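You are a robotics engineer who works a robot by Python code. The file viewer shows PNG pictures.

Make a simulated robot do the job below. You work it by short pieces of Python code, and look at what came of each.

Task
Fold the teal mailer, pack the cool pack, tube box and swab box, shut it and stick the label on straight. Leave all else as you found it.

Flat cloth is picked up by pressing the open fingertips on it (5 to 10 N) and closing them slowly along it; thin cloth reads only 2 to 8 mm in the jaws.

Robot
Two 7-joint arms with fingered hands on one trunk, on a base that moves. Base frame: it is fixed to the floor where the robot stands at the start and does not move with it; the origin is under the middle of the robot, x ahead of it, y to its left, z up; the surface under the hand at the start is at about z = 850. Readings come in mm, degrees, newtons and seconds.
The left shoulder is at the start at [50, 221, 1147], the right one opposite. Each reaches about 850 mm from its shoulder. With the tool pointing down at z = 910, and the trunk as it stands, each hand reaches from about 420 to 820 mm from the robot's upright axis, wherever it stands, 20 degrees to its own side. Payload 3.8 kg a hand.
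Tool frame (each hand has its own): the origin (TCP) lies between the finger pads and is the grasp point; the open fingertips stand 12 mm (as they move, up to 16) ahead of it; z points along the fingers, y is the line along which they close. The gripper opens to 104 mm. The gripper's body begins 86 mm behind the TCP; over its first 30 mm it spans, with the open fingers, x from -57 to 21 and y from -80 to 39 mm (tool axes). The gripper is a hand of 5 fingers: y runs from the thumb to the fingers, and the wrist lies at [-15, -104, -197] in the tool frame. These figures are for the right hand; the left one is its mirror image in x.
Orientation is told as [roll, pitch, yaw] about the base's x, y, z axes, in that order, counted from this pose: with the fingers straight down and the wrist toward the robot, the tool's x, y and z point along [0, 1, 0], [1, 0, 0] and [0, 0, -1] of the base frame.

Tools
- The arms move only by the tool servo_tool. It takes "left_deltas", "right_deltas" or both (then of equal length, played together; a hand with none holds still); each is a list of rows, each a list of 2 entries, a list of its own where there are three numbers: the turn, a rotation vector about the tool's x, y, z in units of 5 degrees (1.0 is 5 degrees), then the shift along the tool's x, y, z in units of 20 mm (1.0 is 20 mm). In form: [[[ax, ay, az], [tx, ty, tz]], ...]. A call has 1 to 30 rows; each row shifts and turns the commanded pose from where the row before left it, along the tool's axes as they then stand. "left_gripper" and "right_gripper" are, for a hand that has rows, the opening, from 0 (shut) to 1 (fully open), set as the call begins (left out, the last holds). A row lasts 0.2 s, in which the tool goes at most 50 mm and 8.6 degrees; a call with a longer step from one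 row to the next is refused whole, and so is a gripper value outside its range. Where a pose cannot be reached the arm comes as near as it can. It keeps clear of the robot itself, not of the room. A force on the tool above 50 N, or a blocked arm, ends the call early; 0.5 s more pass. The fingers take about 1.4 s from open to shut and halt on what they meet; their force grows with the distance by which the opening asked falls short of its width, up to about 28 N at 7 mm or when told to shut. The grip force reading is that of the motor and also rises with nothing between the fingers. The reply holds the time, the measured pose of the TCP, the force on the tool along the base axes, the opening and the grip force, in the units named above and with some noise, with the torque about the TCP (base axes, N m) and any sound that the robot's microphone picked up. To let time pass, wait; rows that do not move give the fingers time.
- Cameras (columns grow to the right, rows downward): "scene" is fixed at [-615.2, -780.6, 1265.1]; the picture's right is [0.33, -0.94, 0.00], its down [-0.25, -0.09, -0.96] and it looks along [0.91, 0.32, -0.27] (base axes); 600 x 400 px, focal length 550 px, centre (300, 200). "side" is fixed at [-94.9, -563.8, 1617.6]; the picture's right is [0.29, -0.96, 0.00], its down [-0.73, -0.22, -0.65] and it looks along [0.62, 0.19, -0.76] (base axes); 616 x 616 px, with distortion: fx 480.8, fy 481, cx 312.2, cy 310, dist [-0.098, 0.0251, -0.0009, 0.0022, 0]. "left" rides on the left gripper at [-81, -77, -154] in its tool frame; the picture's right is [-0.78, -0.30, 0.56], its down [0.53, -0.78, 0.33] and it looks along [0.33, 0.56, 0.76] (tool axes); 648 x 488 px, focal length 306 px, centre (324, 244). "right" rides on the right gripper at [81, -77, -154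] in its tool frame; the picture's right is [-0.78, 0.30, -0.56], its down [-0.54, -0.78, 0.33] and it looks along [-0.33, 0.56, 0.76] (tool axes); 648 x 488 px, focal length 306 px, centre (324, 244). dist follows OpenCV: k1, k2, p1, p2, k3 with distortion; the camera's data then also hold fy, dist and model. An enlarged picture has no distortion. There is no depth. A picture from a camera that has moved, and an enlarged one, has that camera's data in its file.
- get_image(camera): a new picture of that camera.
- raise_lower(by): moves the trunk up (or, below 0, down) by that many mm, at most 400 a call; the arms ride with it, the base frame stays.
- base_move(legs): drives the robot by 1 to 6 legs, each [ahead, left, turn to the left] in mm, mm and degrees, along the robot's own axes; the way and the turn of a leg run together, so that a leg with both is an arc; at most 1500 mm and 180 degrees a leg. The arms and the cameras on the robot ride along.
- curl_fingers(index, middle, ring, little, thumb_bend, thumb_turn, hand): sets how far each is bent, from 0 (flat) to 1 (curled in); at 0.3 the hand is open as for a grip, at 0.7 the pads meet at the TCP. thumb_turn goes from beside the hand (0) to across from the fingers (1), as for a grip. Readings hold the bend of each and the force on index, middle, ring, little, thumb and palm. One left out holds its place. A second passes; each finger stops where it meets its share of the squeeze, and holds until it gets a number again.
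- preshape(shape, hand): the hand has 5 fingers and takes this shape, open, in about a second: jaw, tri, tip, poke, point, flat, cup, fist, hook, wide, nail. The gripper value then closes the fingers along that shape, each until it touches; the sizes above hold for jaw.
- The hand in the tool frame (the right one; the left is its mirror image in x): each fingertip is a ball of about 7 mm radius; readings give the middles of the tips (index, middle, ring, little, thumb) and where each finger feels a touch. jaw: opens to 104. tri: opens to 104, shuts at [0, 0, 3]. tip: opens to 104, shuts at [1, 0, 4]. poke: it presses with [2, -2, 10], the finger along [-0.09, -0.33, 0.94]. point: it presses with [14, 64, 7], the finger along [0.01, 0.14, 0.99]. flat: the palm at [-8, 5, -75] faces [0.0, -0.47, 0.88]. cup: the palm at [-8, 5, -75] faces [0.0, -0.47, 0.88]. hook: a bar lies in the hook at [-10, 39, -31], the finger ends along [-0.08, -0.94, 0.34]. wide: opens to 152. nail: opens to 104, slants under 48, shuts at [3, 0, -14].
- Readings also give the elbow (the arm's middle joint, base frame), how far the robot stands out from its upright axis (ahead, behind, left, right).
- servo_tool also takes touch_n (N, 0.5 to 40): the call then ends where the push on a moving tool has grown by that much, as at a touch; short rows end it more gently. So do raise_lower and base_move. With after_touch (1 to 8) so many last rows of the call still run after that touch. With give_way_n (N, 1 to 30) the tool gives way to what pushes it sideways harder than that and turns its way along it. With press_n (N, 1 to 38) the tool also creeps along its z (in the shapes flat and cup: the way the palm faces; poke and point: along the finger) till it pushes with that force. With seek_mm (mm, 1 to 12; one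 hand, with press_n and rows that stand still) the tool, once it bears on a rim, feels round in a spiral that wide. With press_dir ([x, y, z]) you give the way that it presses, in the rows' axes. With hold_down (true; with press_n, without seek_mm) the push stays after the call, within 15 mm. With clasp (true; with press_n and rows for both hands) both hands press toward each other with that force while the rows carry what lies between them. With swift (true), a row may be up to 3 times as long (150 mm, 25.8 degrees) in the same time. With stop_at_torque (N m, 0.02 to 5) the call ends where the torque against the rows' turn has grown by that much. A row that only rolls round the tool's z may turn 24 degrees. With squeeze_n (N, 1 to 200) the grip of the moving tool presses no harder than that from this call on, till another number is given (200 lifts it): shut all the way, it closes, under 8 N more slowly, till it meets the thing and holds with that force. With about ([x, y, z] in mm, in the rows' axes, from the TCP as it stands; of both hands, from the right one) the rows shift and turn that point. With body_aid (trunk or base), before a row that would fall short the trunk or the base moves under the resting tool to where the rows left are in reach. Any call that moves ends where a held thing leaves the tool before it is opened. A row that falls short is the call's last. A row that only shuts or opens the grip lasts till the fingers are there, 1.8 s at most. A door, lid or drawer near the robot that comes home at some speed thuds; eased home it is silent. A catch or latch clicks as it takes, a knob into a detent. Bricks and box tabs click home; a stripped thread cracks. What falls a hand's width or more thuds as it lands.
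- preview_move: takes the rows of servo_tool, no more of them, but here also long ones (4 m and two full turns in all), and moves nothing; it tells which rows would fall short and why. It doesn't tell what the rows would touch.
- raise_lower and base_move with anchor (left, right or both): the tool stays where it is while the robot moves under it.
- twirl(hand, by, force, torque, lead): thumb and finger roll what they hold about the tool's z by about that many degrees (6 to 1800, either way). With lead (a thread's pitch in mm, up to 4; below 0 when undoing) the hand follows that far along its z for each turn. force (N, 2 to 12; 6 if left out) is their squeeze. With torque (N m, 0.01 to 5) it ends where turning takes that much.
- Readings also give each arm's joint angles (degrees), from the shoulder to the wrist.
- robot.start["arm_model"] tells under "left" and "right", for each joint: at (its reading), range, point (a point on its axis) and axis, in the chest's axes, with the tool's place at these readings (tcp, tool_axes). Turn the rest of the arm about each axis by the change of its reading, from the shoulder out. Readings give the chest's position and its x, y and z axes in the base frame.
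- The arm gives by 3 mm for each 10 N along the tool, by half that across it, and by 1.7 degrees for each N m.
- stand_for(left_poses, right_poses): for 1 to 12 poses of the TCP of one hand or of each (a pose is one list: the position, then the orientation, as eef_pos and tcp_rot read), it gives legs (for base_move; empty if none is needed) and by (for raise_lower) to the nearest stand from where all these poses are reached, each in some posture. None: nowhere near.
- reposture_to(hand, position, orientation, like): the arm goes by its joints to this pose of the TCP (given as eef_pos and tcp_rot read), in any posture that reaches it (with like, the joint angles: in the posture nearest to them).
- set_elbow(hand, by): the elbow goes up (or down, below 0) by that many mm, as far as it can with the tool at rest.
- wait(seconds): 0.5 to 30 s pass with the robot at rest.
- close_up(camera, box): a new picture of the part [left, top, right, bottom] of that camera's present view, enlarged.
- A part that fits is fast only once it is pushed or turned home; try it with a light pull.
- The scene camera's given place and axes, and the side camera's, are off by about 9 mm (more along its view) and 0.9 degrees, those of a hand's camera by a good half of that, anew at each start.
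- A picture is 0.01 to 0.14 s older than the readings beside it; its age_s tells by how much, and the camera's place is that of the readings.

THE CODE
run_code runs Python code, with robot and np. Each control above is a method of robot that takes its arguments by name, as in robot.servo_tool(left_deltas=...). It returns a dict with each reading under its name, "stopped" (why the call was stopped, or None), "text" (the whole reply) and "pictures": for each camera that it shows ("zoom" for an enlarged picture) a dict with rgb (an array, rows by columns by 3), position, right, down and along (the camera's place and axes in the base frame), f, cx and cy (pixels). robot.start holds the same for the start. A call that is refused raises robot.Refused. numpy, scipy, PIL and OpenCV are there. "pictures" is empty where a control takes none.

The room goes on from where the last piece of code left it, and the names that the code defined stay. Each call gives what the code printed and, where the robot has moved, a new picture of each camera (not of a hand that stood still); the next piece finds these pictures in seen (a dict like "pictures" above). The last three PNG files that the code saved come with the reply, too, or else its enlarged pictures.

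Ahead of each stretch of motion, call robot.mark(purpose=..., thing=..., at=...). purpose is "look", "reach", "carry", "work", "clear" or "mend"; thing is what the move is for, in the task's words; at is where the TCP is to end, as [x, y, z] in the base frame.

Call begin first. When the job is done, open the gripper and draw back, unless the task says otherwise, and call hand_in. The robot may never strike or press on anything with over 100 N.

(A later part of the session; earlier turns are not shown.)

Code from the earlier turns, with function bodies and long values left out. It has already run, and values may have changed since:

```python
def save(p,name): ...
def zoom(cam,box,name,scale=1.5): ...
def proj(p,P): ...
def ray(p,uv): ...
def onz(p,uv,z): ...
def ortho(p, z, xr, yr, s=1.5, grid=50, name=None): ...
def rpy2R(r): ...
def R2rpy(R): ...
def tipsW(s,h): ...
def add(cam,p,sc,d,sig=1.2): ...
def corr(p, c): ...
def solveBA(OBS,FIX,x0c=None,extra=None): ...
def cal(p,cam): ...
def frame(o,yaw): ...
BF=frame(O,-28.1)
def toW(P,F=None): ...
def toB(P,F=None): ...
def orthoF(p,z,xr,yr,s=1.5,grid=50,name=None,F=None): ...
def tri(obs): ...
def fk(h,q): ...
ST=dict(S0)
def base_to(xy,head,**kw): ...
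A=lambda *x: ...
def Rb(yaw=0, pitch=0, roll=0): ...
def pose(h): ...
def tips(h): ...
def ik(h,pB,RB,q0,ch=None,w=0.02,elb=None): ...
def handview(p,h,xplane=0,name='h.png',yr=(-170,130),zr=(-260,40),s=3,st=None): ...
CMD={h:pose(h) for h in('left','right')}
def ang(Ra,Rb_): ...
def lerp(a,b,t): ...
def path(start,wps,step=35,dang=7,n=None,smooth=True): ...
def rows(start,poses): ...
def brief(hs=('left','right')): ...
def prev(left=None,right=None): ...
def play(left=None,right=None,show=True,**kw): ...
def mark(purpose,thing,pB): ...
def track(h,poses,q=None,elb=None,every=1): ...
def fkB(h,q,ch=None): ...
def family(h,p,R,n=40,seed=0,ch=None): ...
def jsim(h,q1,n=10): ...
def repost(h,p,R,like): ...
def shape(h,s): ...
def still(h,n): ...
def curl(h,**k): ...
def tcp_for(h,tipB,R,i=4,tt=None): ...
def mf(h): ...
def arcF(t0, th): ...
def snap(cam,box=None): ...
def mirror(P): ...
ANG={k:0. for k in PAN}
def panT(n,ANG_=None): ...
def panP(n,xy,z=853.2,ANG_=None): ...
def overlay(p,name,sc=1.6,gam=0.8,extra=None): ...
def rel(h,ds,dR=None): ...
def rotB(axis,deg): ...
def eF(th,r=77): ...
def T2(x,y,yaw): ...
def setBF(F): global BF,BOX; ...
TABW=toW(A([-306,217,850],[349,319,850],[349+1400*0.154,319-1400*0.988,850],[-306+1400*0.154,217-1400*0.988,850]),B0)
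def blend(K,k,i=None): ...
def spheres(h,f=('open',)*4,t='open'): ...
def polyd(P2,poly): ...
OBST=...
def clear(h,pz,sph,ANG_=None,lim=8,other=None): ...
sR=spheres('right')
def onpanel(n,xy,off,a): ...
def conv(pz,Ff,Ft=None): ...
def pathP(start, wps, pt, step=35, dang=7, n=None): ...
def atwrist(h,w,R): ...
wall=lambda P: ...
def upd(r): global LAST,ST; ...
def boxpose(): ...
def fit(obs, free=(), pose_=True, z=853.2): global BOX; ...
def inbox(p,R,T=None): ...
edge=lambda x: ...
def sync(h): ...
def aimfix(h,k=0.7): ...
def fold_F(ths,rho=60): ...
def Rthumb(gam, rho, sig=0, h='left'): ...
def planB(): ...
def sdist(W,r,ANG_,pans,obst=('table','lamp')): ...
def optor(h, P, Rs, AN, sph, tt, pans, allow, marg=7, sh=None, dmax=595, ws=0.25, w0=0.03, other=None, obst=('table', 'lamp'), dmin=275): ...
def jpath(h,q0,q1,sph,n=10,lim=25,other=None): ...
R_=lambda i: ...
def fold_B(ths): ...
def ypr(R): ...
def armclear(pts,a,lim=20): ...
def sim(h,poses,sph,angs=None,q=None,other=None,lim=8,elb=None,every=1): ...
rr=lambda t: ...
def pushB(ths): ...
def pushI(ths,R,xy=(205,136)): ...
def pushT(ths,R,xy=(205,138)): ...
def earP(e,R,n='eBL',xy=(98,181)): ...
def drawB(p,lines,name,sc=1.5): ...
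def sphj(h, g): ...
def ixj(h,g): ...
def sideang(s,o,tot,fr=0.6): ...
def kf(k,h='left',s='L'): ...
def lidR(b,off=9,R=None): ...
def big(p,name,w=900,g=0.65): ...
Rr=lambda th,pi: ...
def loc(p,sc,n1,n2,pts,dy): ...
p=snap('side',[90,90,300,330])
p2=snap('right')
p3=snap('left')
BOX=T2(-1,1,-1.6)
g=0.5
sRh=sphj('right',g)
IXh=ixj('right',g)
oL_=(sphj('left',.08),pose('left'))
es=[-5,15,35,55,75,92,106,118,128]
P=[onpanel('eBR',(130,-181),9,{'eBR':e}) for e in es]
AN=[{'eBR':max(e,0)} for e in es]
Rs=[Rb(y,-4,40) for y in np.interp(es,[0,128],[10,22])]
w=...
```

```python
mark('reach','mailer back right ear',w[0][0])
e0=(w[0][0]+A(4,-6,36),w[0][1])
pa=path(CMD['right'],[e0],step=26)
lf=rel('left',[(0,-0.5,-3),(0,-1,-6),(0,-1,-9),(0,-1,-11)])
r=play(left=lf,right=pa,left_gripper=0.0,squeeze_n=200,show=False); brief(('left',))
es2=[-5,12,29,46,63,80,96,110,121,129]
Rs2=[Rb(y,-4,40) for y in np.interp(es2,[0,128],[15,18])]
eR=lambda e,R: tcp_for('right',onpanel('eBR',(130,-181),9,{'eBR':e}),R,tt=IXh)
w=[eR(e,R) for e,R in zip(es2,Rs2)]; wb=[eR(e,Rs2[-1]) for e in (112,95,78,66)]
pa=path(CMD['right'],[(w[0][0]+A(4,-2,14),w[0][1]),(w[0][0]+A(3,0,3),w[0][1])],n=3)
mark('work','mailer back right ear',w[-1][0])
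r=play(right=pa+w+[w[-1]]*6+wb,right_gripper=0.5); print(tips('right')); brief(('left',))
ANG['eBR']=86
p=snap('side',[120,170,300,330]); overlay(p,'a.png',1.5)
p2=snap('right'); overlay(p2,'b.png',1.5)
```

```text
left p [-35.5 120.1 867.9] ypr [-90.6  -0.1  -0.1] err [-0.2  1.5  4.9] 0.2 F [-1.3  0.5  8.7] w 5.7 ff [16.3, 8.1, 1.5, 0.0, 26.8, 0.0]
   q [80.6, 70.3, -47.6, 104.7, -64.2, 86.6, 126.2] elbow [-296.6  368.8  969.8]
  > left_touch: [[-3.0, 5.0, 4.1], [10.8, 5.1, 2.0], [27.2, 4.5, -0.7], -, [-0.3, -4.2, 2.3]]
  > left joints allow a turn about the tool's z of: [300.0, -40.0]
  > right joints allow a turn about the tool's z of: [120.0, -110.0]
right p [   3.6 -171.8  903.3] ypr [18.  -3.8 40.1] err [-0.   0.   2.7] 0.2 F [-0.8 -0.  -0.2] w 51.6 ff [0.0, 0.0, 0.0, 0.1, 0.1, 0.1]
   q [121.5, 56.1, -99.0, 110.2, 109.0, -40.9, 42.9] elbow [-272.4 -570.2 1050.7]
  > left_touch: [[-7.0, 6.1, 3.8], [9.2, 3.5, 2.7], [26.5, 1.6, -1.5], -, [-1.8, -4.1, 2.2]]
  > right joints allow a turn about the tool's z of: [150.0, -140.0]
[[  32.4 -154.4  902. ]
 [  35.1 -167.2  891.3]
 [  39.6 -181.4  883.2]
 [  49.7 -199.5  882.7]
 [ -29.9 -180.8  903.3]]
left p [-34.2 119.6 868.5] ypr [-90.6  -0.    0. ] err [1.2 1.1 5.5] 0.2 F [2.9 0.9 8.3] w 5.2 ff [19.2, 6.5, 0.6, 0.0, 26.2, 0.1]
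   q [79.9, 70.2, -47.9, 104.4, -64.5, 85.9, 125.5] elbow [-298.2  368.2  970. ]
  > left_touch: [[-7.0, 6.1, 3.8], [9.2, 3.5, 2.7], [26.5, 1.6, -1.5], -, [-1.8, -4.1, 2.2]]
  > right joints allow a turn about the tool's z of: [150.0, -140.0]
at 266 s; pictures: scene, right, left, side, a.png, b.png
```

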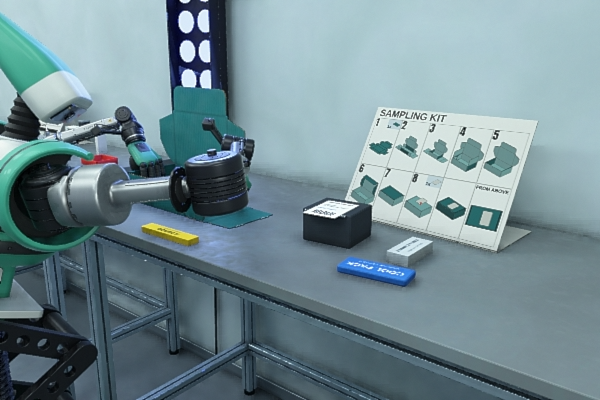

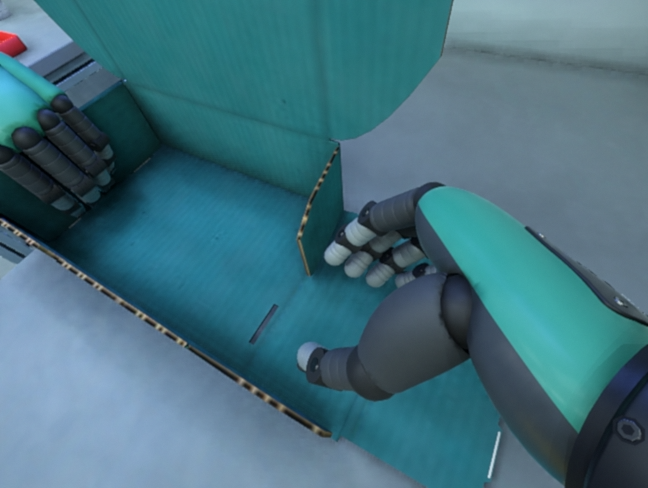

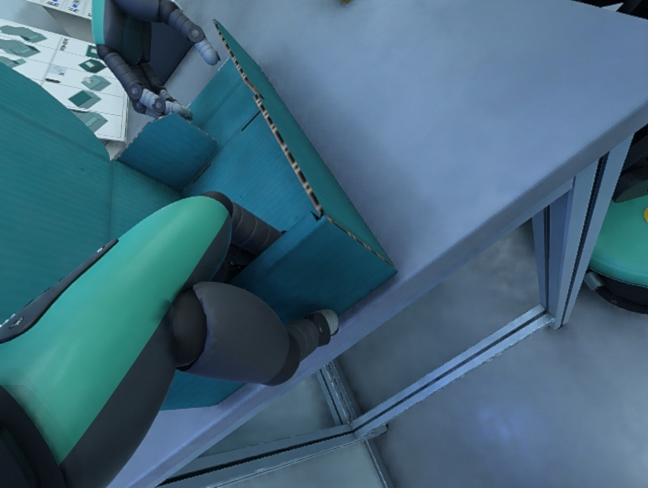

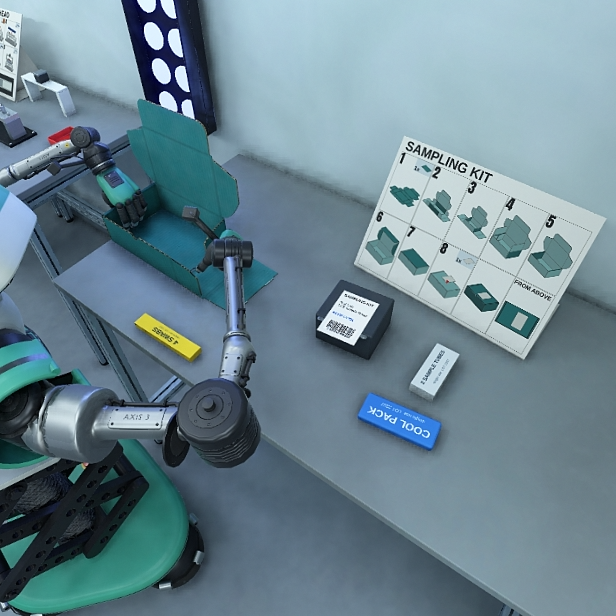

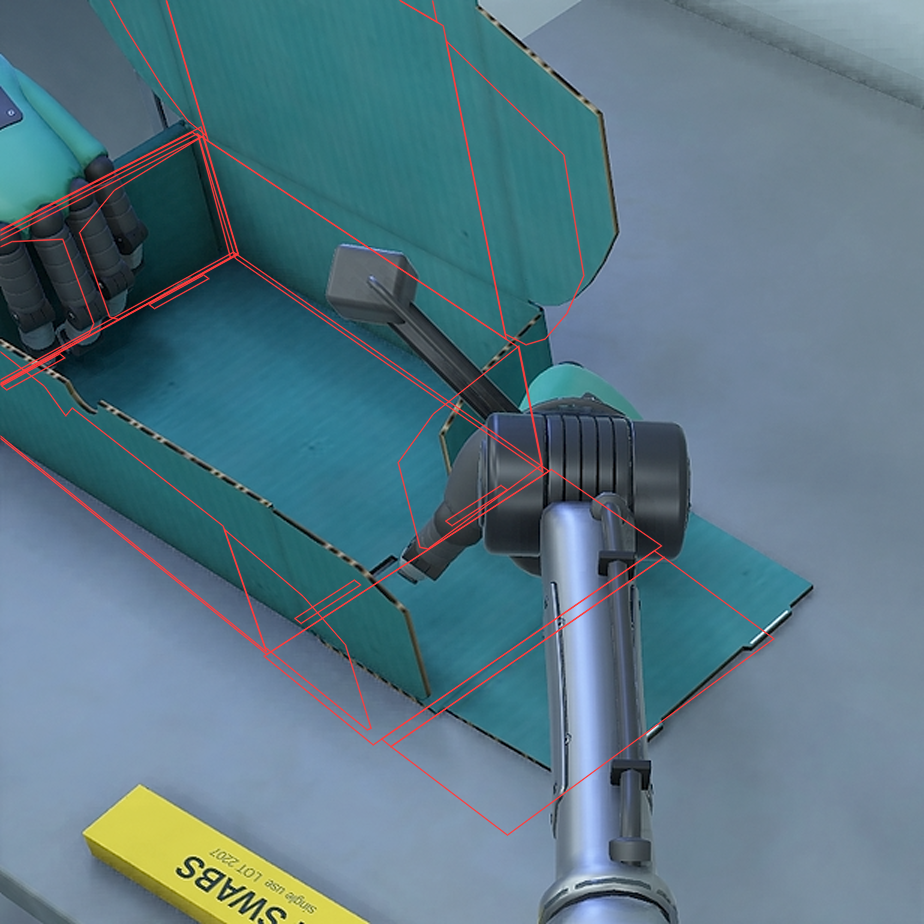

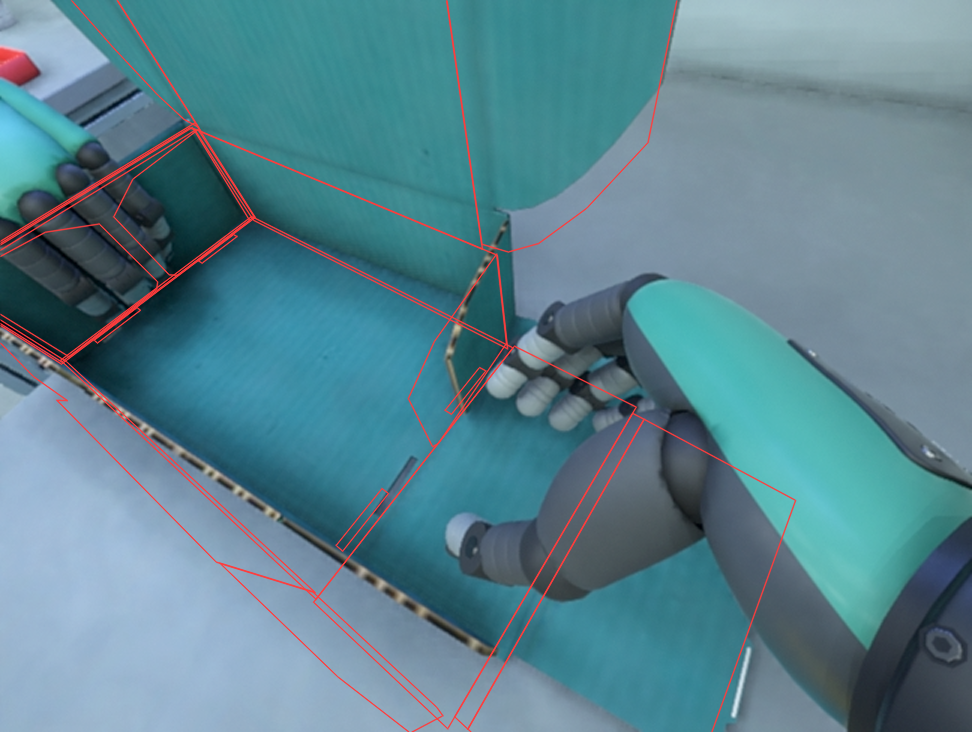

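```python
fit([(p,1.5,{('iR',77,-286):(812,586),('eFR',-141,-201,851.7):(411,616),('eFR',-89,-201,851.7):(428,695),('dR',289,-183,851.7):(601,113),('dR',229,-183,851.7):(617,231),('eBR',141,-201,851.7):(442,431),('base',-26.6,-117.4):(391,557)}),
     (p2,1.5,{('eBR',141,-201,851.7):(449,360),('eBR',153,-177,851.7):(461,316),('base',-26.6,-117.4):(411,457),('base',-60,-122):(379,517),('eBR',157,-123.5,851.7):(507,215),('base',82,123.5):(243,213)})],free=('eBR',))
overlay(p,'a.png',1.5); overlay(p2,'b.png',1.5)
```

```text
box [9.9 1.9 5.6] {'eBR': np.float64(83.1)} res px [  4.  -3.  -4.  -2.   2.   3.  -1.   1.   1.   3.   0.   8.   1.  -1.  -4.   2.   2. -11.  -2.  -2.  -1.  -1.  -1.   5.   1.   2.]
at 266 s; pictures: a.png, b.png
```

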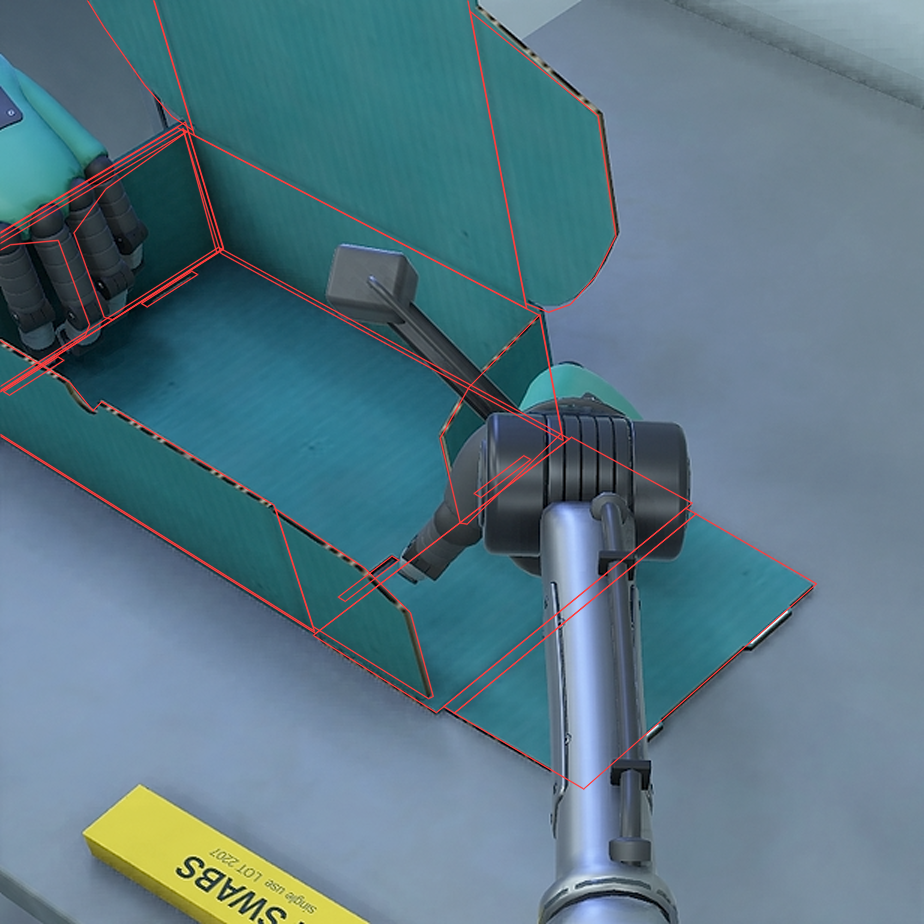

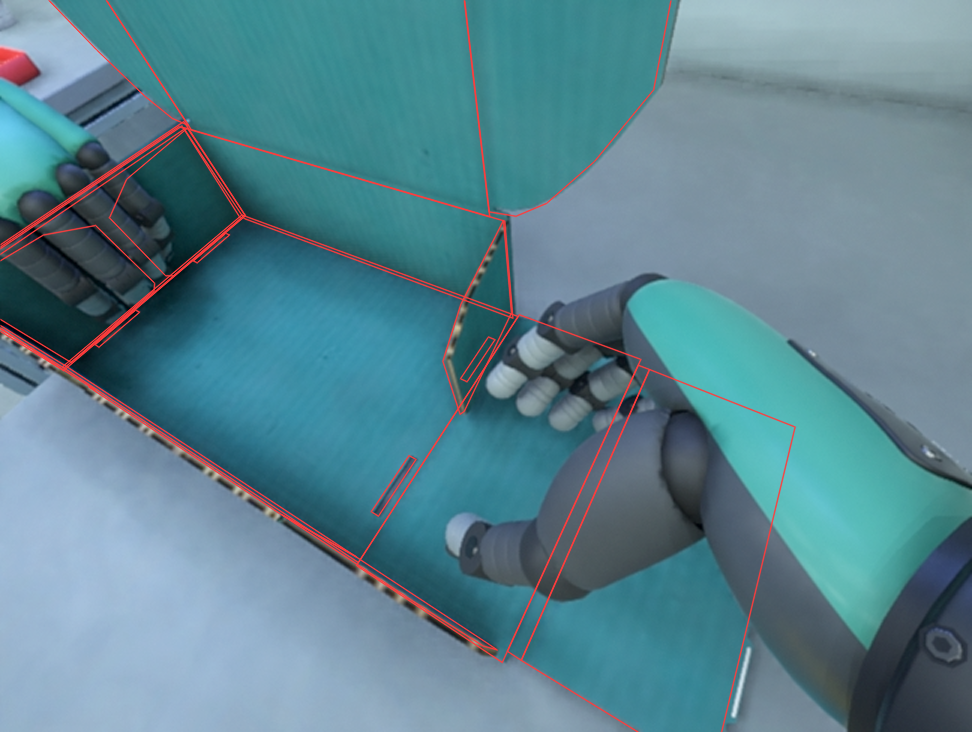

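```python
setBF(BF@BOX)
pl_,Rl_=CMD['left']; print(pl_,ypr(Rl_))
tl=(A(pl_[0],121,pl_[2]-10),Rb(-90,0,0))
lf=path(CMD['left'],[tl],n=3)
Rc=CMD['right'][1]
w=[eR(e,Rc) for e in (70,78,96,112,125,134)]; wb=[eR(e,Rc) for e in (118,100,84,72)]
r=play(left=lf,right=w+[w[-1]]*6+wb,show=False); brief(('left',))
ANG['eBR']=90
p2=snap('right'); overlay(p2,'b.png',1.5)
oL_=(sphj('left',.08),pose('left')); THj=A(0,-60,2)
Rf=Rb(42,47,6)
es=[-5,12,30,48,66,84,100,113,124,134]
fR=lambda e: tcp_for('right',onpanel('eFR',(-112,-181),9,{'eFR':e}),Rf,tt=THj)
w=[fR(e) for e in es]
wp=[tcp_for('right',(-60,-214,905),lerp(CMD['right'],w[0],0.3)[1],tt=THj),tcp_for('right',(-96,-226,896),lerp(CMD['right'],w[0],0.65)[1],tt=THj),tcp_for('right',(-104,-196,884),Rf,tt=THj)]
pa=pathP(CMD['right'],wp,THj,step=24)
q=sim('right',pa,sR,other=oL_)
q=sim('right',w,sR,[{'eFR':max(e,0)} for e in es],q=q,other=oL_)
```

```text
[-33.6 120.5 863. ] [-96.  -0.   0.]
left p [-32.8 121.4 867. ] ypr [-90.6   0.3   0.4] err [ 0.9  0.4 14. ] 0.8 F [-0.7  0.6 22.3] w 5.8 ff [16.7, 9.4, 1.8, 0.1, 28.8, 0.1]
   q [79.8, 72.9, -47.9, 107.2, -65.1, 81.9, 130.3] elbow [-281.7  401.2  973.1]
  > left_touch: [[-2.9, 4.9, 3.4], [10.5, 5.3, 3.1], [26.5, 5.1, -0.4], -, [-0.4, -3.8, 2.2]]
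  > left joints allow a turn about the tool's z of: [310.0, -30.0]
  > right joints allow a turn about the tool's z of: [140.0, -130.0]
0 [  -1. -176.  908.] q [ 123   55 -100  108  109  -37   37] e0 el [-332 -539 1050]  
1 [  -3. -189.  915.] q [123  59 -99 111 107 -34  33] e0 el [-348 -549 1045]  
2 [  -8. -199.  921.] q [122  63 -99 114 105 -31  28] e0 el [-365 -558 1040]  
3 [ -22. -201.  924.] q [122  67 -99 120 101 -27  26] e0 el [-384 -567 1035]  
4 [ -37. -203.  927.] q [ 122   71 -100  125   97  -22   24] e0 el [-405 -574 1029]  
5 [ -51. -203.  929.] q [ 121   75 -100  129   93  -18   21] e0 el [-424 -579 1023]  
6 [ -59. -192.  929.] q [ 119   76 -100  133   80  -13   27] e0 el [-427 -580 1019]  
7 [ -66. -181.  930.] q [110  77 -93 135  62 -10  37] e0 el [-430 -581 1007]  
8 [ -75. -170.  929.] q [ 94  77 -79 138  42  -8  48] e0 el [-433 -581  988]  
0 [ -67. -154.  927.] q [ 89  72 -75 137  37 -11  52] e0 el [-413 -575  976] t2~eFR-:5 
1 [ -50. -155.  927.] q [ 93  70 -78 133  40 -10  49] e0 el [-401 -572  978] t1~eFR-:7 t2~eFR-:-0 
2 [ -32. -152.  927.] q [ 95  67 -80 129  41 -10  48] e0 el [-385 -567  979] t2~eFR-:-1 
3 [ -16. -142.  927.] q [ 95  63 -80 126  41 -11  47] e0 el [-368 -560  976] t2~eFR-:-1 
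4 [  -4. -129.  927.] q [ 95  59 -79 123  40 -12  48] e0 el [-350 -550  970] t2~eFR-:-1 
5 [   3. -112.  927.] q [ 93  55 -77 122  38 -14  49] e0 el [-334 -540  962] t2~eFR-:-0 
6 [  5. -96. 927.] q [ 91  52 -76 121  35 -17  51] e0 el [-322 -531  954] t1~eFR-:6 t2~eFR-:-0 
7 [  4. -83. 927.] q [ 90  50 -74 121  33 -19  52] e0 el [-314 -523  947] t1~eFR-:4 t2~eFR-:-0 
8 [ -0. -73. 927.] q [ 89  48 -73 122  31 -21  53] e0 el [-309 -518  941] t0~eFR-:6 t1~eFR-:2 t2~eFR-:0 
9 [ -5. -64. 927.] q [ 87  47 -72 123  29 -23  54] e0 el [-306 -514  936] t0~eFR-:2 t1~eFR-:-0 t2~eFR-:0
at 270 s; pictures: scene, right, left, side, b.png
```

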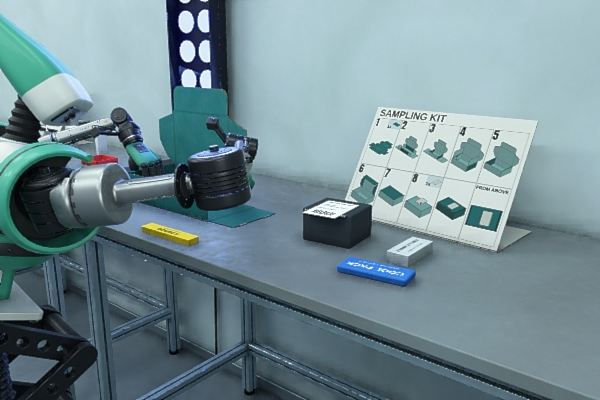

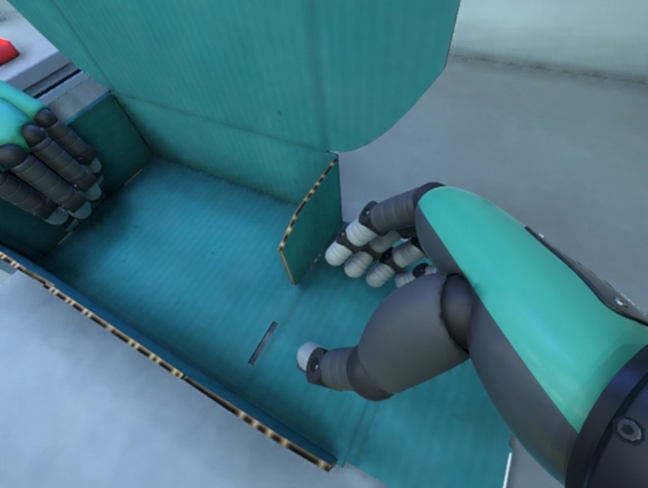

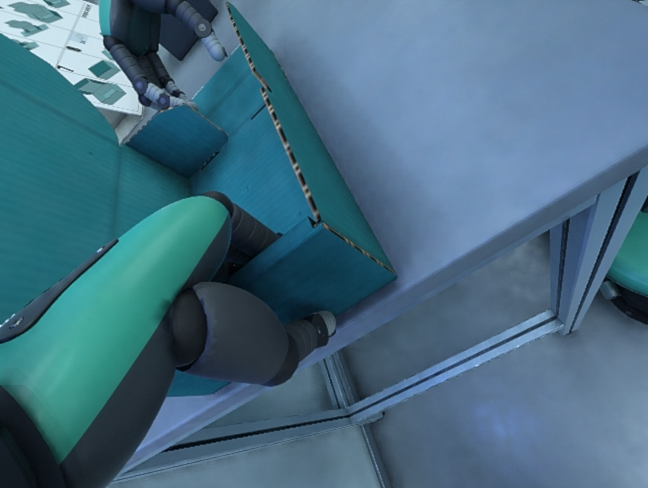

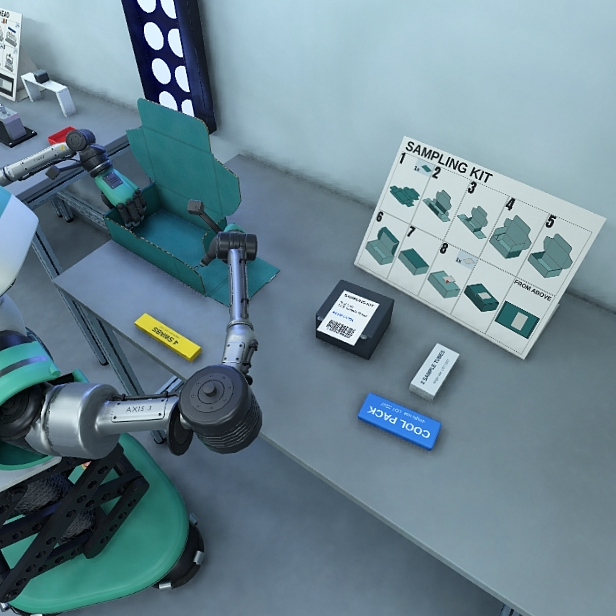

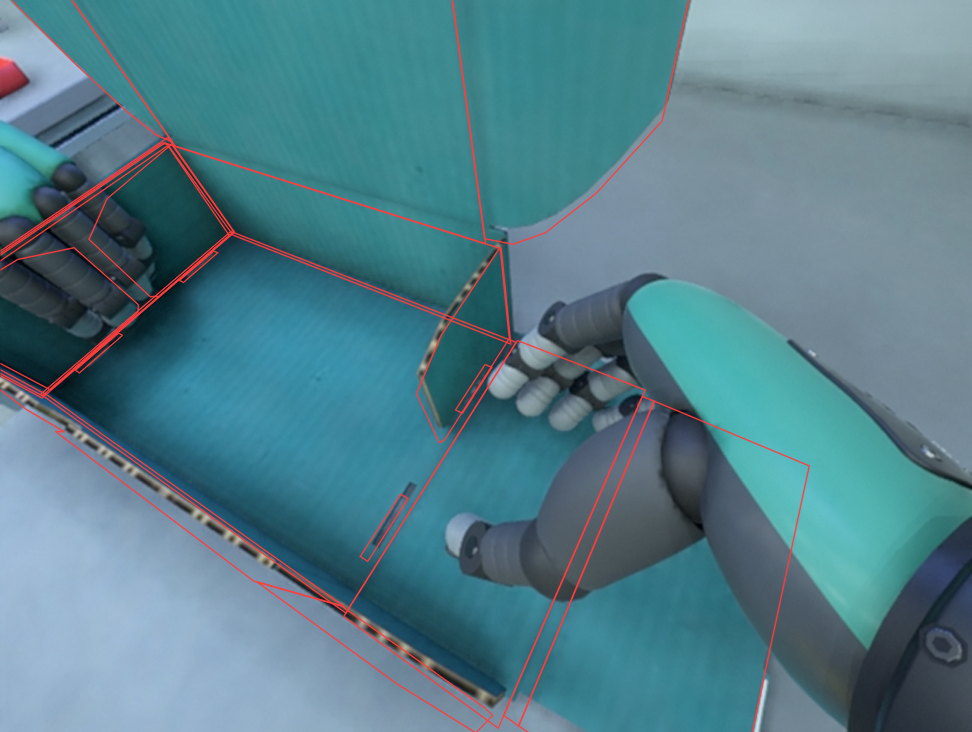

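```python
fit([(p2,1.5,{('eBR',141,-201,851.7):(421,373),('eBR',89,-201,851.7):(442,425),('base',-26.6,-117.4):(411,482),('base',-60,-122):(378,546),('eBR',157,-123.5,851.7):(503,230),('eFR',-141,-201,851.7):(492,705),('base',82,123.5):(228,231)})],free=('eBR',))
setBF(BF@BOX)
es=[-5,12,30,48,66,84,100,113,125,135]
w=[fR(e) for e in es]; wb=[fR(e) for e in (120,102,86,72)]
wp=[tcp_for('right',(-60,-216,905),lerp(CMD['right'],w[0],0.3)[1],tt=THj),tcp_for('right',(-96,-227,896),lerp(CMD['right'],w[0],0.65)[1],tt=THj),tcp_for('right',(-105,-196,884),Rf,tt=THj)]
pa=pathP(CMD['right'],wp,THj,step=24)
mark('work','mailer front right ear',w[-1][0])
print(len(pa+w+wb)+6)
r=play(right=pa+w+[w[-1]]*6+wb,right_gripper=1.0); brief(('left',))
ANG['eFR']=90
p=snap('side',[120,170,300,330]); overlay(p,'a.png',1.5)
p2=snap('right'); overlay(p2,'b.png',1.5)
```

```text
box [4.2 1.1 1.7] {'eBR': np.float64(92.8)} res px [-2.  3. -1.  2. -3. -2.  0. -0.  1.  5.  2. -3.  2. -0.]
29
right p [  -4.8 -122.3  929. ] ypr [42.  46.9  6.2] err [-3.9  1.3  1.6] 0.2 F [-0.8 -1.   0.2] w 101.7 ff [0.1, 0.0, 0.0, 0.1, 0.0, 0.0]
   q [94.5, 56.7, -79.0, 119.9, 51.8, -10.6, 35.8] elbow [-355.9 -531.9  971.1]
  > left_touch: [[-3.1, 5.4, 3.3], [11.2, 5.7, 2.6], [26.6, 3.9, -0.6], -, [-0.4, -3.1, 2.1]]
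  > right joints allow a turn about the tool's z of: [150.0, 0.0]
left p [-33.3 121.3 866.7] ypr [-92.3   0.3   0.4] err [ 0.9  0.3 13.7] 0.8 F [-1.7  2.1 22.7] w 5.8 ff [16.4, 9.3, 1.8, 0.2, 29.0, 0.1]
   q [79.5, 72.8, -48.0, 107.1, -65.2, 81.7, 130.1] elbow [-271.9  409.   972.1]
  > left_touch: [[-3.1, 5.4, 3.3], [11.2, 5.7, 2.6], [26.6, 3.9, -0.6], -, [-0.4, -3.1, 2.1]]
  > right joints allow a turn about the tool's z of: [150.0, 0.0]
at 277 s; pictures: scene, right, side, a.png, b.png
```

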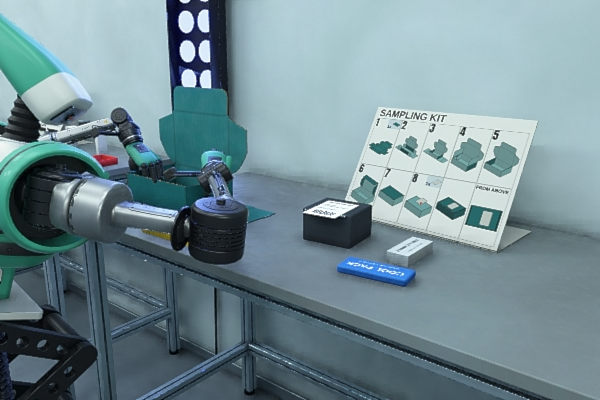

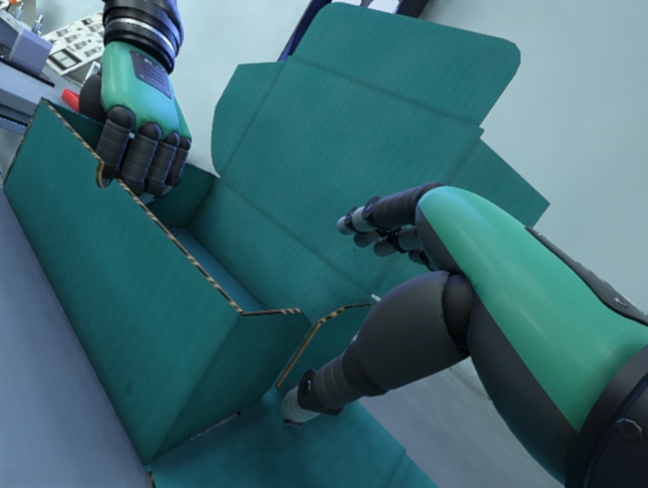

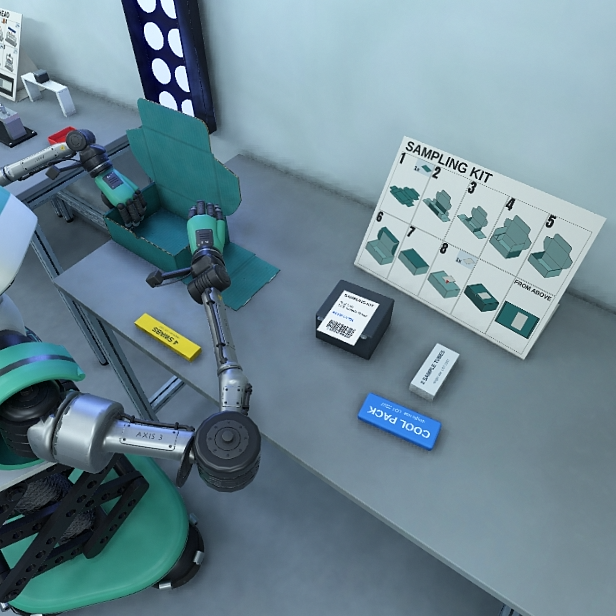

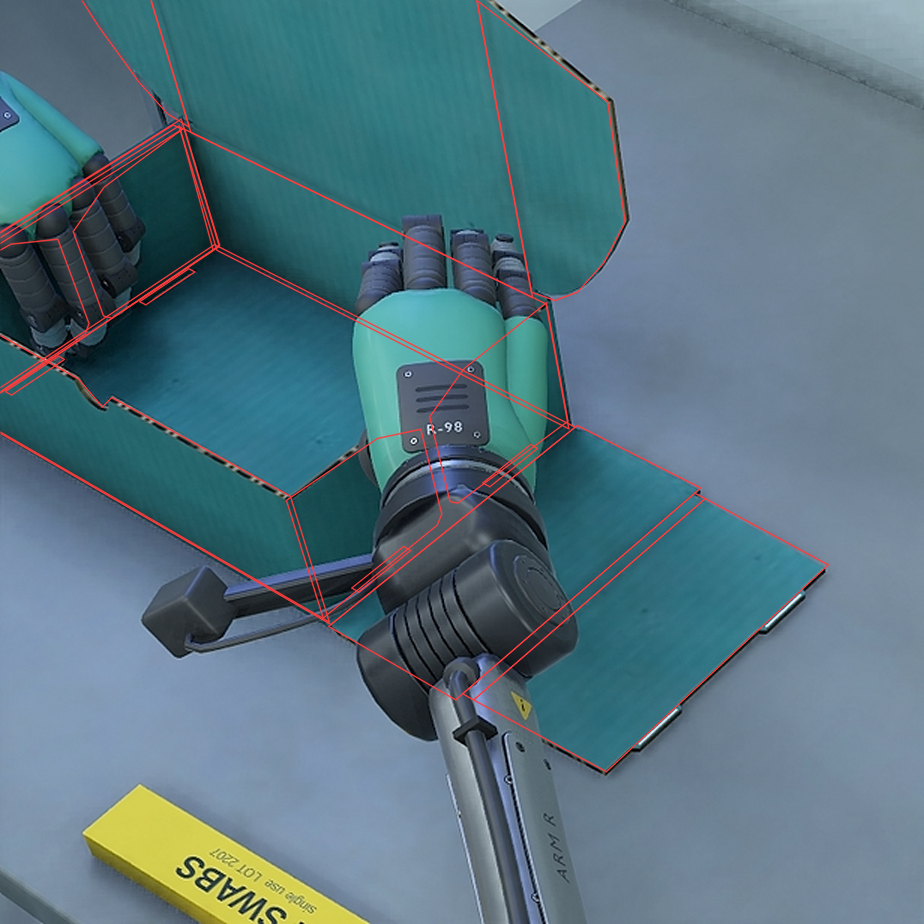

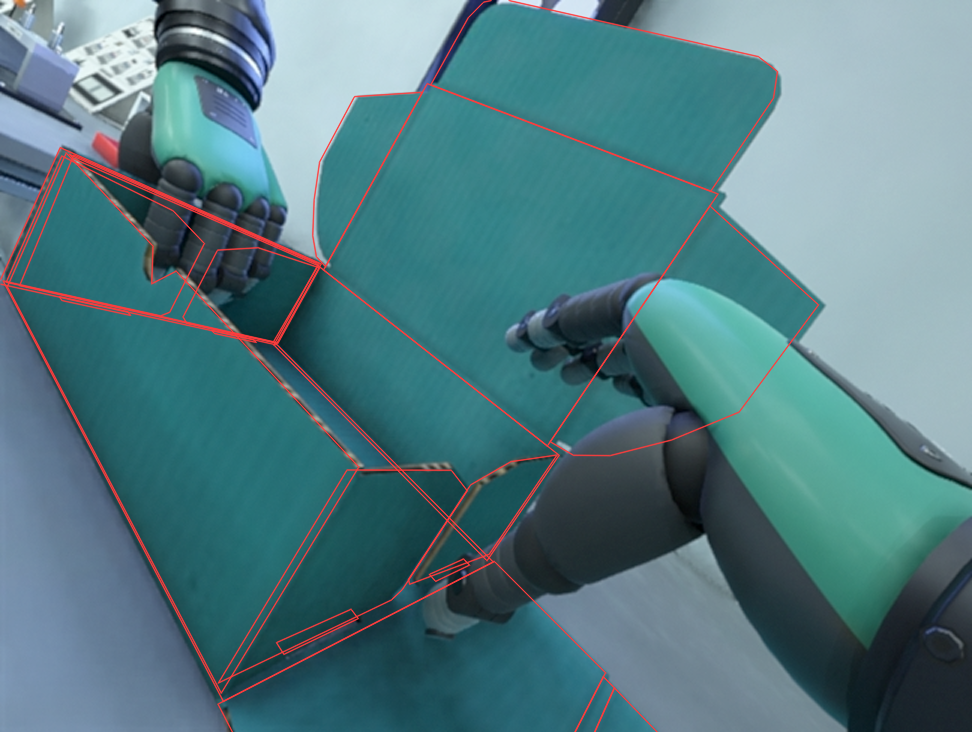

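```python
def M4(pz): M=np.eye(4); M[:3,:3]=pz[1]; M[:3,3]=pz[0]; return M
def P4(M): return (M[:3,3].copy(),M[:3,:3].copy())
def tiltT(tau,dz=0):
    M=np.eye(4); M[:3,:3]=rotB((1,0,0),-tau); c=A(0,128,850); M[:3,3]=c-M[:3,:3]@c+A(0,0,dz); return M
GL=M4((A(-33.3,121.3,866.0),pose('left')[1]))   # left tool in the box frame
BFold=BF.copy(); setBF(BF@T2(-8,-52,-5)); BOX0=BOX.copy(); print(np.round(toB(TABW)[:,:2]).tolist())
for k in('disp','swab','card'): print(k,np.round(toB(OBST[k][0])[:,:2]).tolist())
def kfR(tau,o,tot,xy,off,yaw,pit,g):
    global BOX
    BOX=tiltT(tau); a=sideang('R',o,tot); return tcp_for('right',onpanel('iR',xy,off,a),Rb(yaw,pit,0),tt=ixj('right',g)),a,g,tau
KR=[(30,0,0,(-58,-250),12,34,54,1),(24,13,0,(-56,-253),10,39,54,1),(18,26,0,(-54,-255),9,45,54,1),(12,39,0,(-52,-257),9,51,53,1),(6,52,0,(-50,-259),9,57,52,1),(0,66,0,(-48,-260),9,63,50,1),(0,79,0,(-46,-261),9,69,48,1),(0,90,4,(-44,-262),9,75,45,1),(0,90,25,(-42,-263),9,80,42,1),(0,90,45,(-40,-263),9,85,38,1),(0,90,66,(-38,-263),9,88,33,.8),(0,90,86,(-36,-263),9,90,27,.63),(0,90,114,(-35,-263),9,90,17,.6),(0,90,135,(-35,-263),9,90,10,.45),(0,90,180,(-35,-263),9,90,0,.09)]
KRs=[kfR(*k) for k in KR]
pre=(KRs[0][0][0]+A(-52,-22,-22),KRs[0][0][1])
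BOX=BOX0.copy()
wp=[tcp_for('right',(-70,-150,915),lerp(CMD['right'],pre,0.3)[1],tt=THj),pre]
paR=pathP(CMD['right'],wp,THj,step=30)
q=sim('right',paR,sR)
ql=np.array(ST['left_joint angles'])
for z,a,g,tau in [(pre,{},1,30)]+KRs:
    BOX=tiltT(tau); lp=P4(BOX@GL)
    q=sim('right',[z],sphj('right',g),[a],q=q,other=(sphj('left',.08),lp))
for tau in (10,20,30,-8):
    BOX=tiltT(tau); ql=sim('left',[P4(BOX@GL)],sphj('left',.08),q=ql,lim=-5)
BOX=BOX0.copy()
```

```text
[[-266.0, 167.0], [395.0, 217.0], [501.0, -1179.0], [-160.0, -1229.0]]
disp [[110.0, -393.0], [134.0, -509.0], [28.0, -529.0], [4.0, -414.0]]
swab [[-216.0, -108.0], [-185.0, -104.0], [-167.0, -263.0], [-199.0, -268.0]]
card [[229.0, -336.0], [443.0, -332.0], [449.0, -769.0], [231.0, -764.0]]
0 [ -7. -90. 940.] q [ 91  62 -74 126  48 -13  39] e0 el [-335 -525  968]  
1 [ -27. -109.  952.] q [ 88  68 -70 131  45 -14  44] e0 el [-363 -538  972]  
2 [ -46. -129.  962.] q [ 85  75 -66 137  41 -14  48] e0 el [-395 -550  979]  
3 [ -64. -154.  962.] q [ 78  83 -60 142  31 -11  59] e0 el [-434 -558  991]  
4 [ -82. -179.  962.] q [ 90  92 -73 144  12  -5  79] e6 el [-473 -561 1010]  
5 [-101. -203.  962.] q [101  99 -85 144  15   3  76] e17 el [-510 -558 1012]  
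6 [-119. -228.  962.] q [106 106 -90 144  11  10  79] e26 el [-547 -550 1010]  
7 [-137. -252.  962.] q [108 114 -94 144   9  17  79] e32 el [-584 -538 1006]  
0 [-137. -252.  962.] q [112 114 -97 144   4  17  83] e32 el [-585 -537  999]  
0 [ -85. -230.  984.] q [106 102 -86 144  10  -1  82] e12 el [-523 -556 1012] i2~iR-:2 i3~iR-:3 m1~iR-:2 m2~iR-:0 m3~iR-:5 
0 [ -81. -239.  977.] q [109 103 -91 143  11   4  79] e0 el [-528 -555 1007] i2~iR-:2 i3~iR-:2 m1~iR-:6 m2~iR-:4 m3~iR-:6 
0 [ -76. -243.  967.] q [108 100 -91 137   9  13  79] e0 el [-516 -557 1007] i2~iR-:4 i3~iR-:1 m2~iR-:8 
0 [ -71. -243.  955.] q [106  97 -91 131   5  22  82] e0 el [-498 -560 1008] i2~iR-:7 i3~iR-:1 
0 [ -66. -238.  941.] q [105  92 -92 125   3  29  83] e0 el [-475 -561 1006] i3~iR-:1 
0 [ -61. -228.  927.] q [105  87 -93 120  -1  34  85] e0 el [-447 -560 1004] i3~iR-:1 m3~iR-:7 
0 [ -55. -202.  940.] q [109  80 -93 116  -6  37  93] e0 el [-414 -556 1007] i3~iR-:1 m3~iR-:6 
0 [ -50. -176.  948.] q [112  73 -94 112 -11  41  99] e0 el [-378 -546 1014] i3~iR-:1 m3~iR-:4 
0 [ -44. -157.  950.] q [115  67 -94 107 -13  45 102] e0 el [-349 -535 1021] i3~iR-:1 m3~iR-:2 
0 [ -38. -142.  945.] q [116  60 -96 102 -16  50 104] e0 el [-321 -520 1030] i3~iR-:1 m3~iR-:1 r3~iR-:5 
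0 [ -33. -121.  940.] q [119  54 -98  99 -20  52 108] e0 el [-297 -503 1042] i3~iR-:0 m3~iR-:-0 r3~iR-:4 
0 [ -30. -107.  931.] q [ 123   49 -100   96  -24   53  111] e0 el [-279 -486 1056] t2~oR-:6 i3~iR-:0 m3~iR-:-0 r3~iR-:4 
0 [ -29. -107.  911.] q [ 128   45 -105   96  -31   54  118] e0 el [-270 -472 1076] t2~oR-:8 i3~iR-:0 m3~iR-:0 r3~iR-:4 
0 [ -29. -108.  899.] q [ 131   42 -108   96  -35   55  122] e0 el [-263 -459 1090] t2~eFR-:5 t1~oR-:6 t2~oR-:2 i3~iR-:0 m3~iR-:0 r3~iR-:3 
0 [ -29. -123.  882.] q [ 135   38 -113   95  -41   58  126] e0 el [-259 -446 1108] i3~eFR+:4 m3~eFR+:4 r3~eFR+:5 t1~eFR-:8 t2~eFR-:3 r3~eBR+:3 l3~eBR+:3 i3~oR+:7 m3~oR+:7 t1~oR-:5 t2~oR-:-0 i2~iR-:6 i3~iR-:0 m2~iR-:8 m3~iR-:0 r3~iR-:2 l2~iR-:8 l3~iR-:3 t2~iR+:6 
0 [-33. 124. 867.] q [ 77  68 -47 104 -60  77 125] e0 el [-289  424  958]  
0 [-33. 127. 867.] q [ 70  71 -44 103 -49  73 115] e0 el [-307  433  955]  
0 [-33. 130. 867.] q [ 64  73 -42 101 -38  70 105] e0 el [-321  438  951]  
0 [-33. 119. 865.] q [ 87  60 -53 106 -75  89 137] e0 el [-250  399  964]
at 277 s; pictures: none, as the robot has not moved
```

```python
KR=[(28,0,0,(-48,-263),11,60,54,1),(22.4,13,0,(-47,-263),10,63,54,1),(16.8,26,0,(-46,-263),9,66,54,1),(11.2,39,0,(-45,-263),9,69,53,1),(5.6,52,0,(-44,-263),9,72,52,1),(0,66,0,(-43,-263),9,75,50,1),(0,79,0,(-42,-263),9,78,48,1),(0,90,4,(-41,-263),9,81,45,1),(0,90,25,(-40,-263),9,84,42,1),(0,90,45,(-38,-263),9,87,38,1)]
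KRs=[kfR(*k) for k in KR]
BOX=tiltT(28); Rp0=KRs[0][0][1]
pre=tcp_for('right',onpanel('iR',(-66,-308),26,sideang('R',0,0)),Rp0,tt=ixj('right',1))
BOX=BOX0.copy()
wp=[tcp_for('right',(-60,-170,905),lerp(CMD['right'],pre,0.3)[1],tt=THj),pre]
paR=pathP(CMD['right'],wp,THj,step=34); n=len(paR)
def boxat(s):  # from the present pose to tipped, in the new frame
    a=np.clip(s*1.3,0,1); t=np.clip(s*1.25-0.25,0,1)
    x,y=BOX0[:2,3]; yw=np.degrees(np.arctan2(BOX0[1,0],BOX0[0,0]))
    return T2(x*(1-a),y*(1-a),yw*(1-a))@tiltT(28*t,2.5*min(1,s*8))
m=9; d=n-3
S=[0]*d+list(np.arange(1,m+1)/m)
q=None
for i,s in enumerate(S):
    BOX=boxat(s); z=paR[min(i,n-1)]
    q=sim('right',[z],sR,q=q,lim=12)
for z,a,g,tau in KRs:
    BOX=tiltT(tau); lp=P4(BOX@GL)
    q=sim('right',[z],sphj('right',g),[a],q=q,other=(sphj('left',.08),lp))
BOX=BOX0.copy()
print(CMD['left'][0],P4(BOX0@GL)[0])
```

```text
0 [ -5. -97. 936.] q [106  64 -91 123  58  -4  33] e0 el [-336 -529 1001]  
0 [ -23. -122.  945.] q [ 85  69 -68 126 102 -10 -14] e0 el [-369 -540  969]  
0 [ -38. -150.  954.] q [ 71  74 -51 128 122 -14 -36] e0 el [-400 -549  960]  
0 [ -46. -180.  960.] q [ 56  78 -36 127 141 -19 -54] e0 el [-426 -554  962]  
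0 [ -55. -211.  967.] q [ 45  84 -25 126 162 -24 -73] e0 el [-450 -559  983]  
0 [ -63. -242.  974.] q [ 15  78   9 124 153 -33 -66] e0 el [-467 -555  949]  
0 [ -71. -273.  981.] q [  8  73  20 121 151 -42 -64] e0 el [-479 -549  927]  
0 [ -79. -304.  987.] q [  6  69  26 117 150 -50 -64] e0 el [-486 -545  914]  
0 [ -79. -304.  987.] q [  6  69  26 117 150 -50 -64] e0 el [-486 -545  914]  
0 [ -79. -304.  987.] q [  6  69  26 117 150 -50 -64] e0 el [-486 -545  914]  
0 [ -79. -304.  987.] q [  6  69  26 117 150 -50 -64] e0 el [-486 -545  914]  
0 [ -79. -304.  987.] q [  6  69  26 117 150 -50 -64] e0 el [-486 -545  914]  
0 [ -79. -304.  987.] q [  6  69  26 117 150 -50 -64] e0 el [-486 -545  914]  
0 [ -79. -304.  987.] q [  6  69  26 117 150 -50 -64] e0 el [-486 -545  914]  
0 [ -61. -257.  979.] q [ 19  72   9 120 150 -40 -65] e0 el [-462 -548  922] i2~iR-:4 i3~iR-:3 m2~iR-:3 m3~iR-:3 
0 [ -58. -259.  974.] q [ 25  70   3 116 150 -45 -67] e0 el [-452 -545  916] i2~iR-:5 i3~iR-:2 m2~iR-:5 m3~iR-:5 
0 [ -56. -258.  965.] q [ 31  68  -3 113 149 -49 -68] e0 el [-439 -541  906] i2~iR-:7 i3~iR-:1 m2~iR-:6 m3~iR-:5 
0 [ -53. -253.  955.] q [ 36  66  -8 110 147 -53 -68] e0 el [-426 -536  899] i3~iR-:1 m3~iR-:5 
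0 [ -50. -245.  942.] q [ 40  63 -13 108 145 -56 -68] e0 el [-412 -530  891] i3~iR-:1 m3~iR-:5 
0 [ -48. -231.  929.] q [ 45  60 -18 106 142 -59 -67] e0 el [-396 -524  885] i3~iR-:1 m3~iR-:4 
0 [ -45. -203.  942.] q [ 53  57 -23 106 137 -60 -61] e0 el [-370 -515  886] i3~iR-:1 m3~iR-:3 
0 [ -42. -176.  949.] q [ 61  53 -29 105 133 -62 -56] e0 el [-342 -503  889] i3~iR-:1 m3~iR-:2 r3~iR-:7 
0 [ -39. -157.  950.] q [ 67  49 -33 102 129 -65 -54] e0 el [-320 -492  892] i3~iR-:1 m3~iR-:1 r3~iR-:6 
0 [ -35. -142.  945.] q [ 72  46 -37  99 126 -68 -52] e0 el [-298 -479  898] i3~iR-:1 m3~iR-:0 r3~iR-:5 
[-41.2 170.  853. ] [-40.3 170.4 866. ]
at 277 s; pictures: none, as the robot has not moved
```

```python
qr=np.array(ST['right_joint angles'])
qt,e,pts=ik('right',pre[0],pre[1],np.array([112,95,-95,118,0,40,85.]),elb=1030); print(np.round(qt),e,np.round(pts[3]))
jpath('right',qr,qt,sR,n=10,lim=20)
q=qt
for z,a,g,tau in KRs:
    BOX=tiltT(tau); lp=P4(BOX@GL)
    q=sim('right',[z],sphj('right',g),[a],q=q,other=(sphj('left',.08),lp))
BOX=BOX0.copy()
```

```text
[ 91.  98. -72. 117.   4.  45.  88.] 0.011983823376723489 [-501. -559. 1020.]
0.0 tcp [ 11. -68. 929.] wrist [-108. -249.  985.] elbow [-308. -510.  970.] t2~eFR-:14
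0.1 tcp [ 21. -96. 947.] wrist [-106. -276.  986.] elbow [-326. -521.  973.] r3~dR+:20
0.2 tcp [  25. -124.  964.] wrist [-106. -303.  987.] elbow [-344. -531.  977.] 
0.3 tcp [  24. -150.  978.] wrist [-109. -330.  989.] elbow [-363. -539.  981.] 
0.4 tcp [  18. -176.  989.] wrist [-113. -357.  991.] elbow [-382. -547.  985.] 
0.5 tcp [   9. -200.  998.] wrist [-119. -383.  994.] elbow [-401. -552.  990.] 
0.6 tcp [  -4. -222. 1002.] wrist [-127. -409.  998.] elbow [-421. -557.  996.] 
0.7 tcp [ -20. -243. 1004.] wrist [-137. -434. 1002.] elbow [-441. -560. 1001.] 
0.8 tcp [ -38. -263. 1001.] wrist [-149. -458. 1007.] elbow [-461. -561. 1007.] 
0.9 tcp [ -58. -283.  996.] wrist [-162. -481. 1012.] elbow [-481. -561. 1013.] 
1.0 tcp [ -79. -304.  987.] wrist [-177. -502. 1019.] elbow [-501. -559. 1020.] 
0 [ -61. -257.  979.] q [ 91  91 -72 120   2  36  89] e0 el [-471 -561 1010] i2~iR-:4 i3~iR-:3 m2~iR-:3 m3~iR-:3 
0 [ -58. -259.  974.] q [ 90  89 -73 116   1  41  88] e0 el [-460 -561 1006] i2~iR-:5 i3~iR-:2 m2~iR-:5 m3~iR-:5 
0 [ -56. -258.  965.] q [ 90  87 -73 113   1  44  88] e0 el [-447 -560 1002] i2~iR-:7 i3~iR-:1 m2~iR-:6 m3~iR-:5 
0 [ -53. -253.  955.] q [ 90  84 -74 110  -2  47  89] e0 el [-433 -559  997] i3~iR-:1 m3~iR-:5 
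0 [ -50. -245.  942.] q [ 90  80 -74 108  -4  50  89] e0 el [-418 -556  992] i3~iR-:1 m3~iR-:5 
0 [ -48. -231.  929.] q [ 91  77 -75 106  -7  51  91] e0 el [-401 -552  987] i3~iR-:1 m3~iR-:4 
0 [ -45. -203.  942.] q [ 94  72 -76 106 -12  50  97] e0 el [-379 -546  988] i3~iR-:1 m3~iR-:3 
0 [ -42. -176.  949.] q [ 99  67 -78 105 -17  50 102] e0 el [-354 -537  991] i3~iR-:1 m3~iR-:2 r3~iR-:7 
0 [ -39. -157.  950.] q [102  63 -79 102 -20  52 106] e0 el [-332 -527  995] i3~iR-:1 m3~iR-:1 r3~iR-:6 
0 [ -35. -142.  945.] q [105  58 -81  99 -24  55 109] e0 el [-311 -514 1001] i3~iR-:1 m3~iR-:0 r3~iR-:5
at 277 s; pictures: none, as the robot has not moved
```

```python
mark('reach','mailer right side wall',pre[0])
r=repost('right',pre[0],pre[1],qt); brief(('right',)); sync('right')
m=9
l0=P4(BOX0@GL)
off=A(-0.5,-0.5,-2.0)
lf=[(l0[0]+off+A(0,0,-5),l0[1]),(l0[0]+off,l0[1])]+[(P4(boxat(s)@GL)[0]+off,P4(boxat(s)@GL)[1]) for s in np.arange(1,m+1)/m]
mark('work','mailer, tipped to lift its right side',lf[-1][0])
r=play(left=lf)
BOX=tiltT(28,2.5)
p=snap('side',[90,90,330,330]); overlay(p,'a.png',1.5)
p2=snap('right'); overlay(p2,'b.png',1.5)
```

```text
right p [ -79.8 -302.6  988.6] ypr [60.  54.3 -0.2] err [-0.4  0.9  1.3] 0.4 F [-0.2 -0.1  0.4] w 101.6 ff [0.0, 0.0, 0.0, 0.0, 0.0, 0.0]
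   q [92.4, 97.5, -74.6, 117.2, 4.5, 44.6, 87.3] elbow [-501.2 -556.8 1022. ]
  > left_touch: [[-2.0, 4.8, 3.5], [12.0, 4.8, 3.1], [26.8, 4.5, -0.7], -, [0.8, -4.7, 2.0]]
left p [-33.  131.1 868.9] ypr [-92.7  28.    1.5] err [0.8 2.  1.1] 0.3 F [-0.2 -0.2  0.6] w 4.3 ff [19.7, 7.2, 2.0, 0.2, 28.8, 0.0]
   q [64.6, 72.7, -41.9, 100.9, -40.5, 70.8, 107.4] elbow [-317.7  439.5  955.7]
  > left_touch: [[-8.7, 7.2, 4.0], [11.0, 4.8, 3.0], [27.8, 3.7, -1.5], -, [-2.7, -3.2, 1.5]]
  > left joints allow a turn about the tool's z of: [290.0, -50.0]
at 281 s; pictures: scene, right, left, side, a.png, b.png
```

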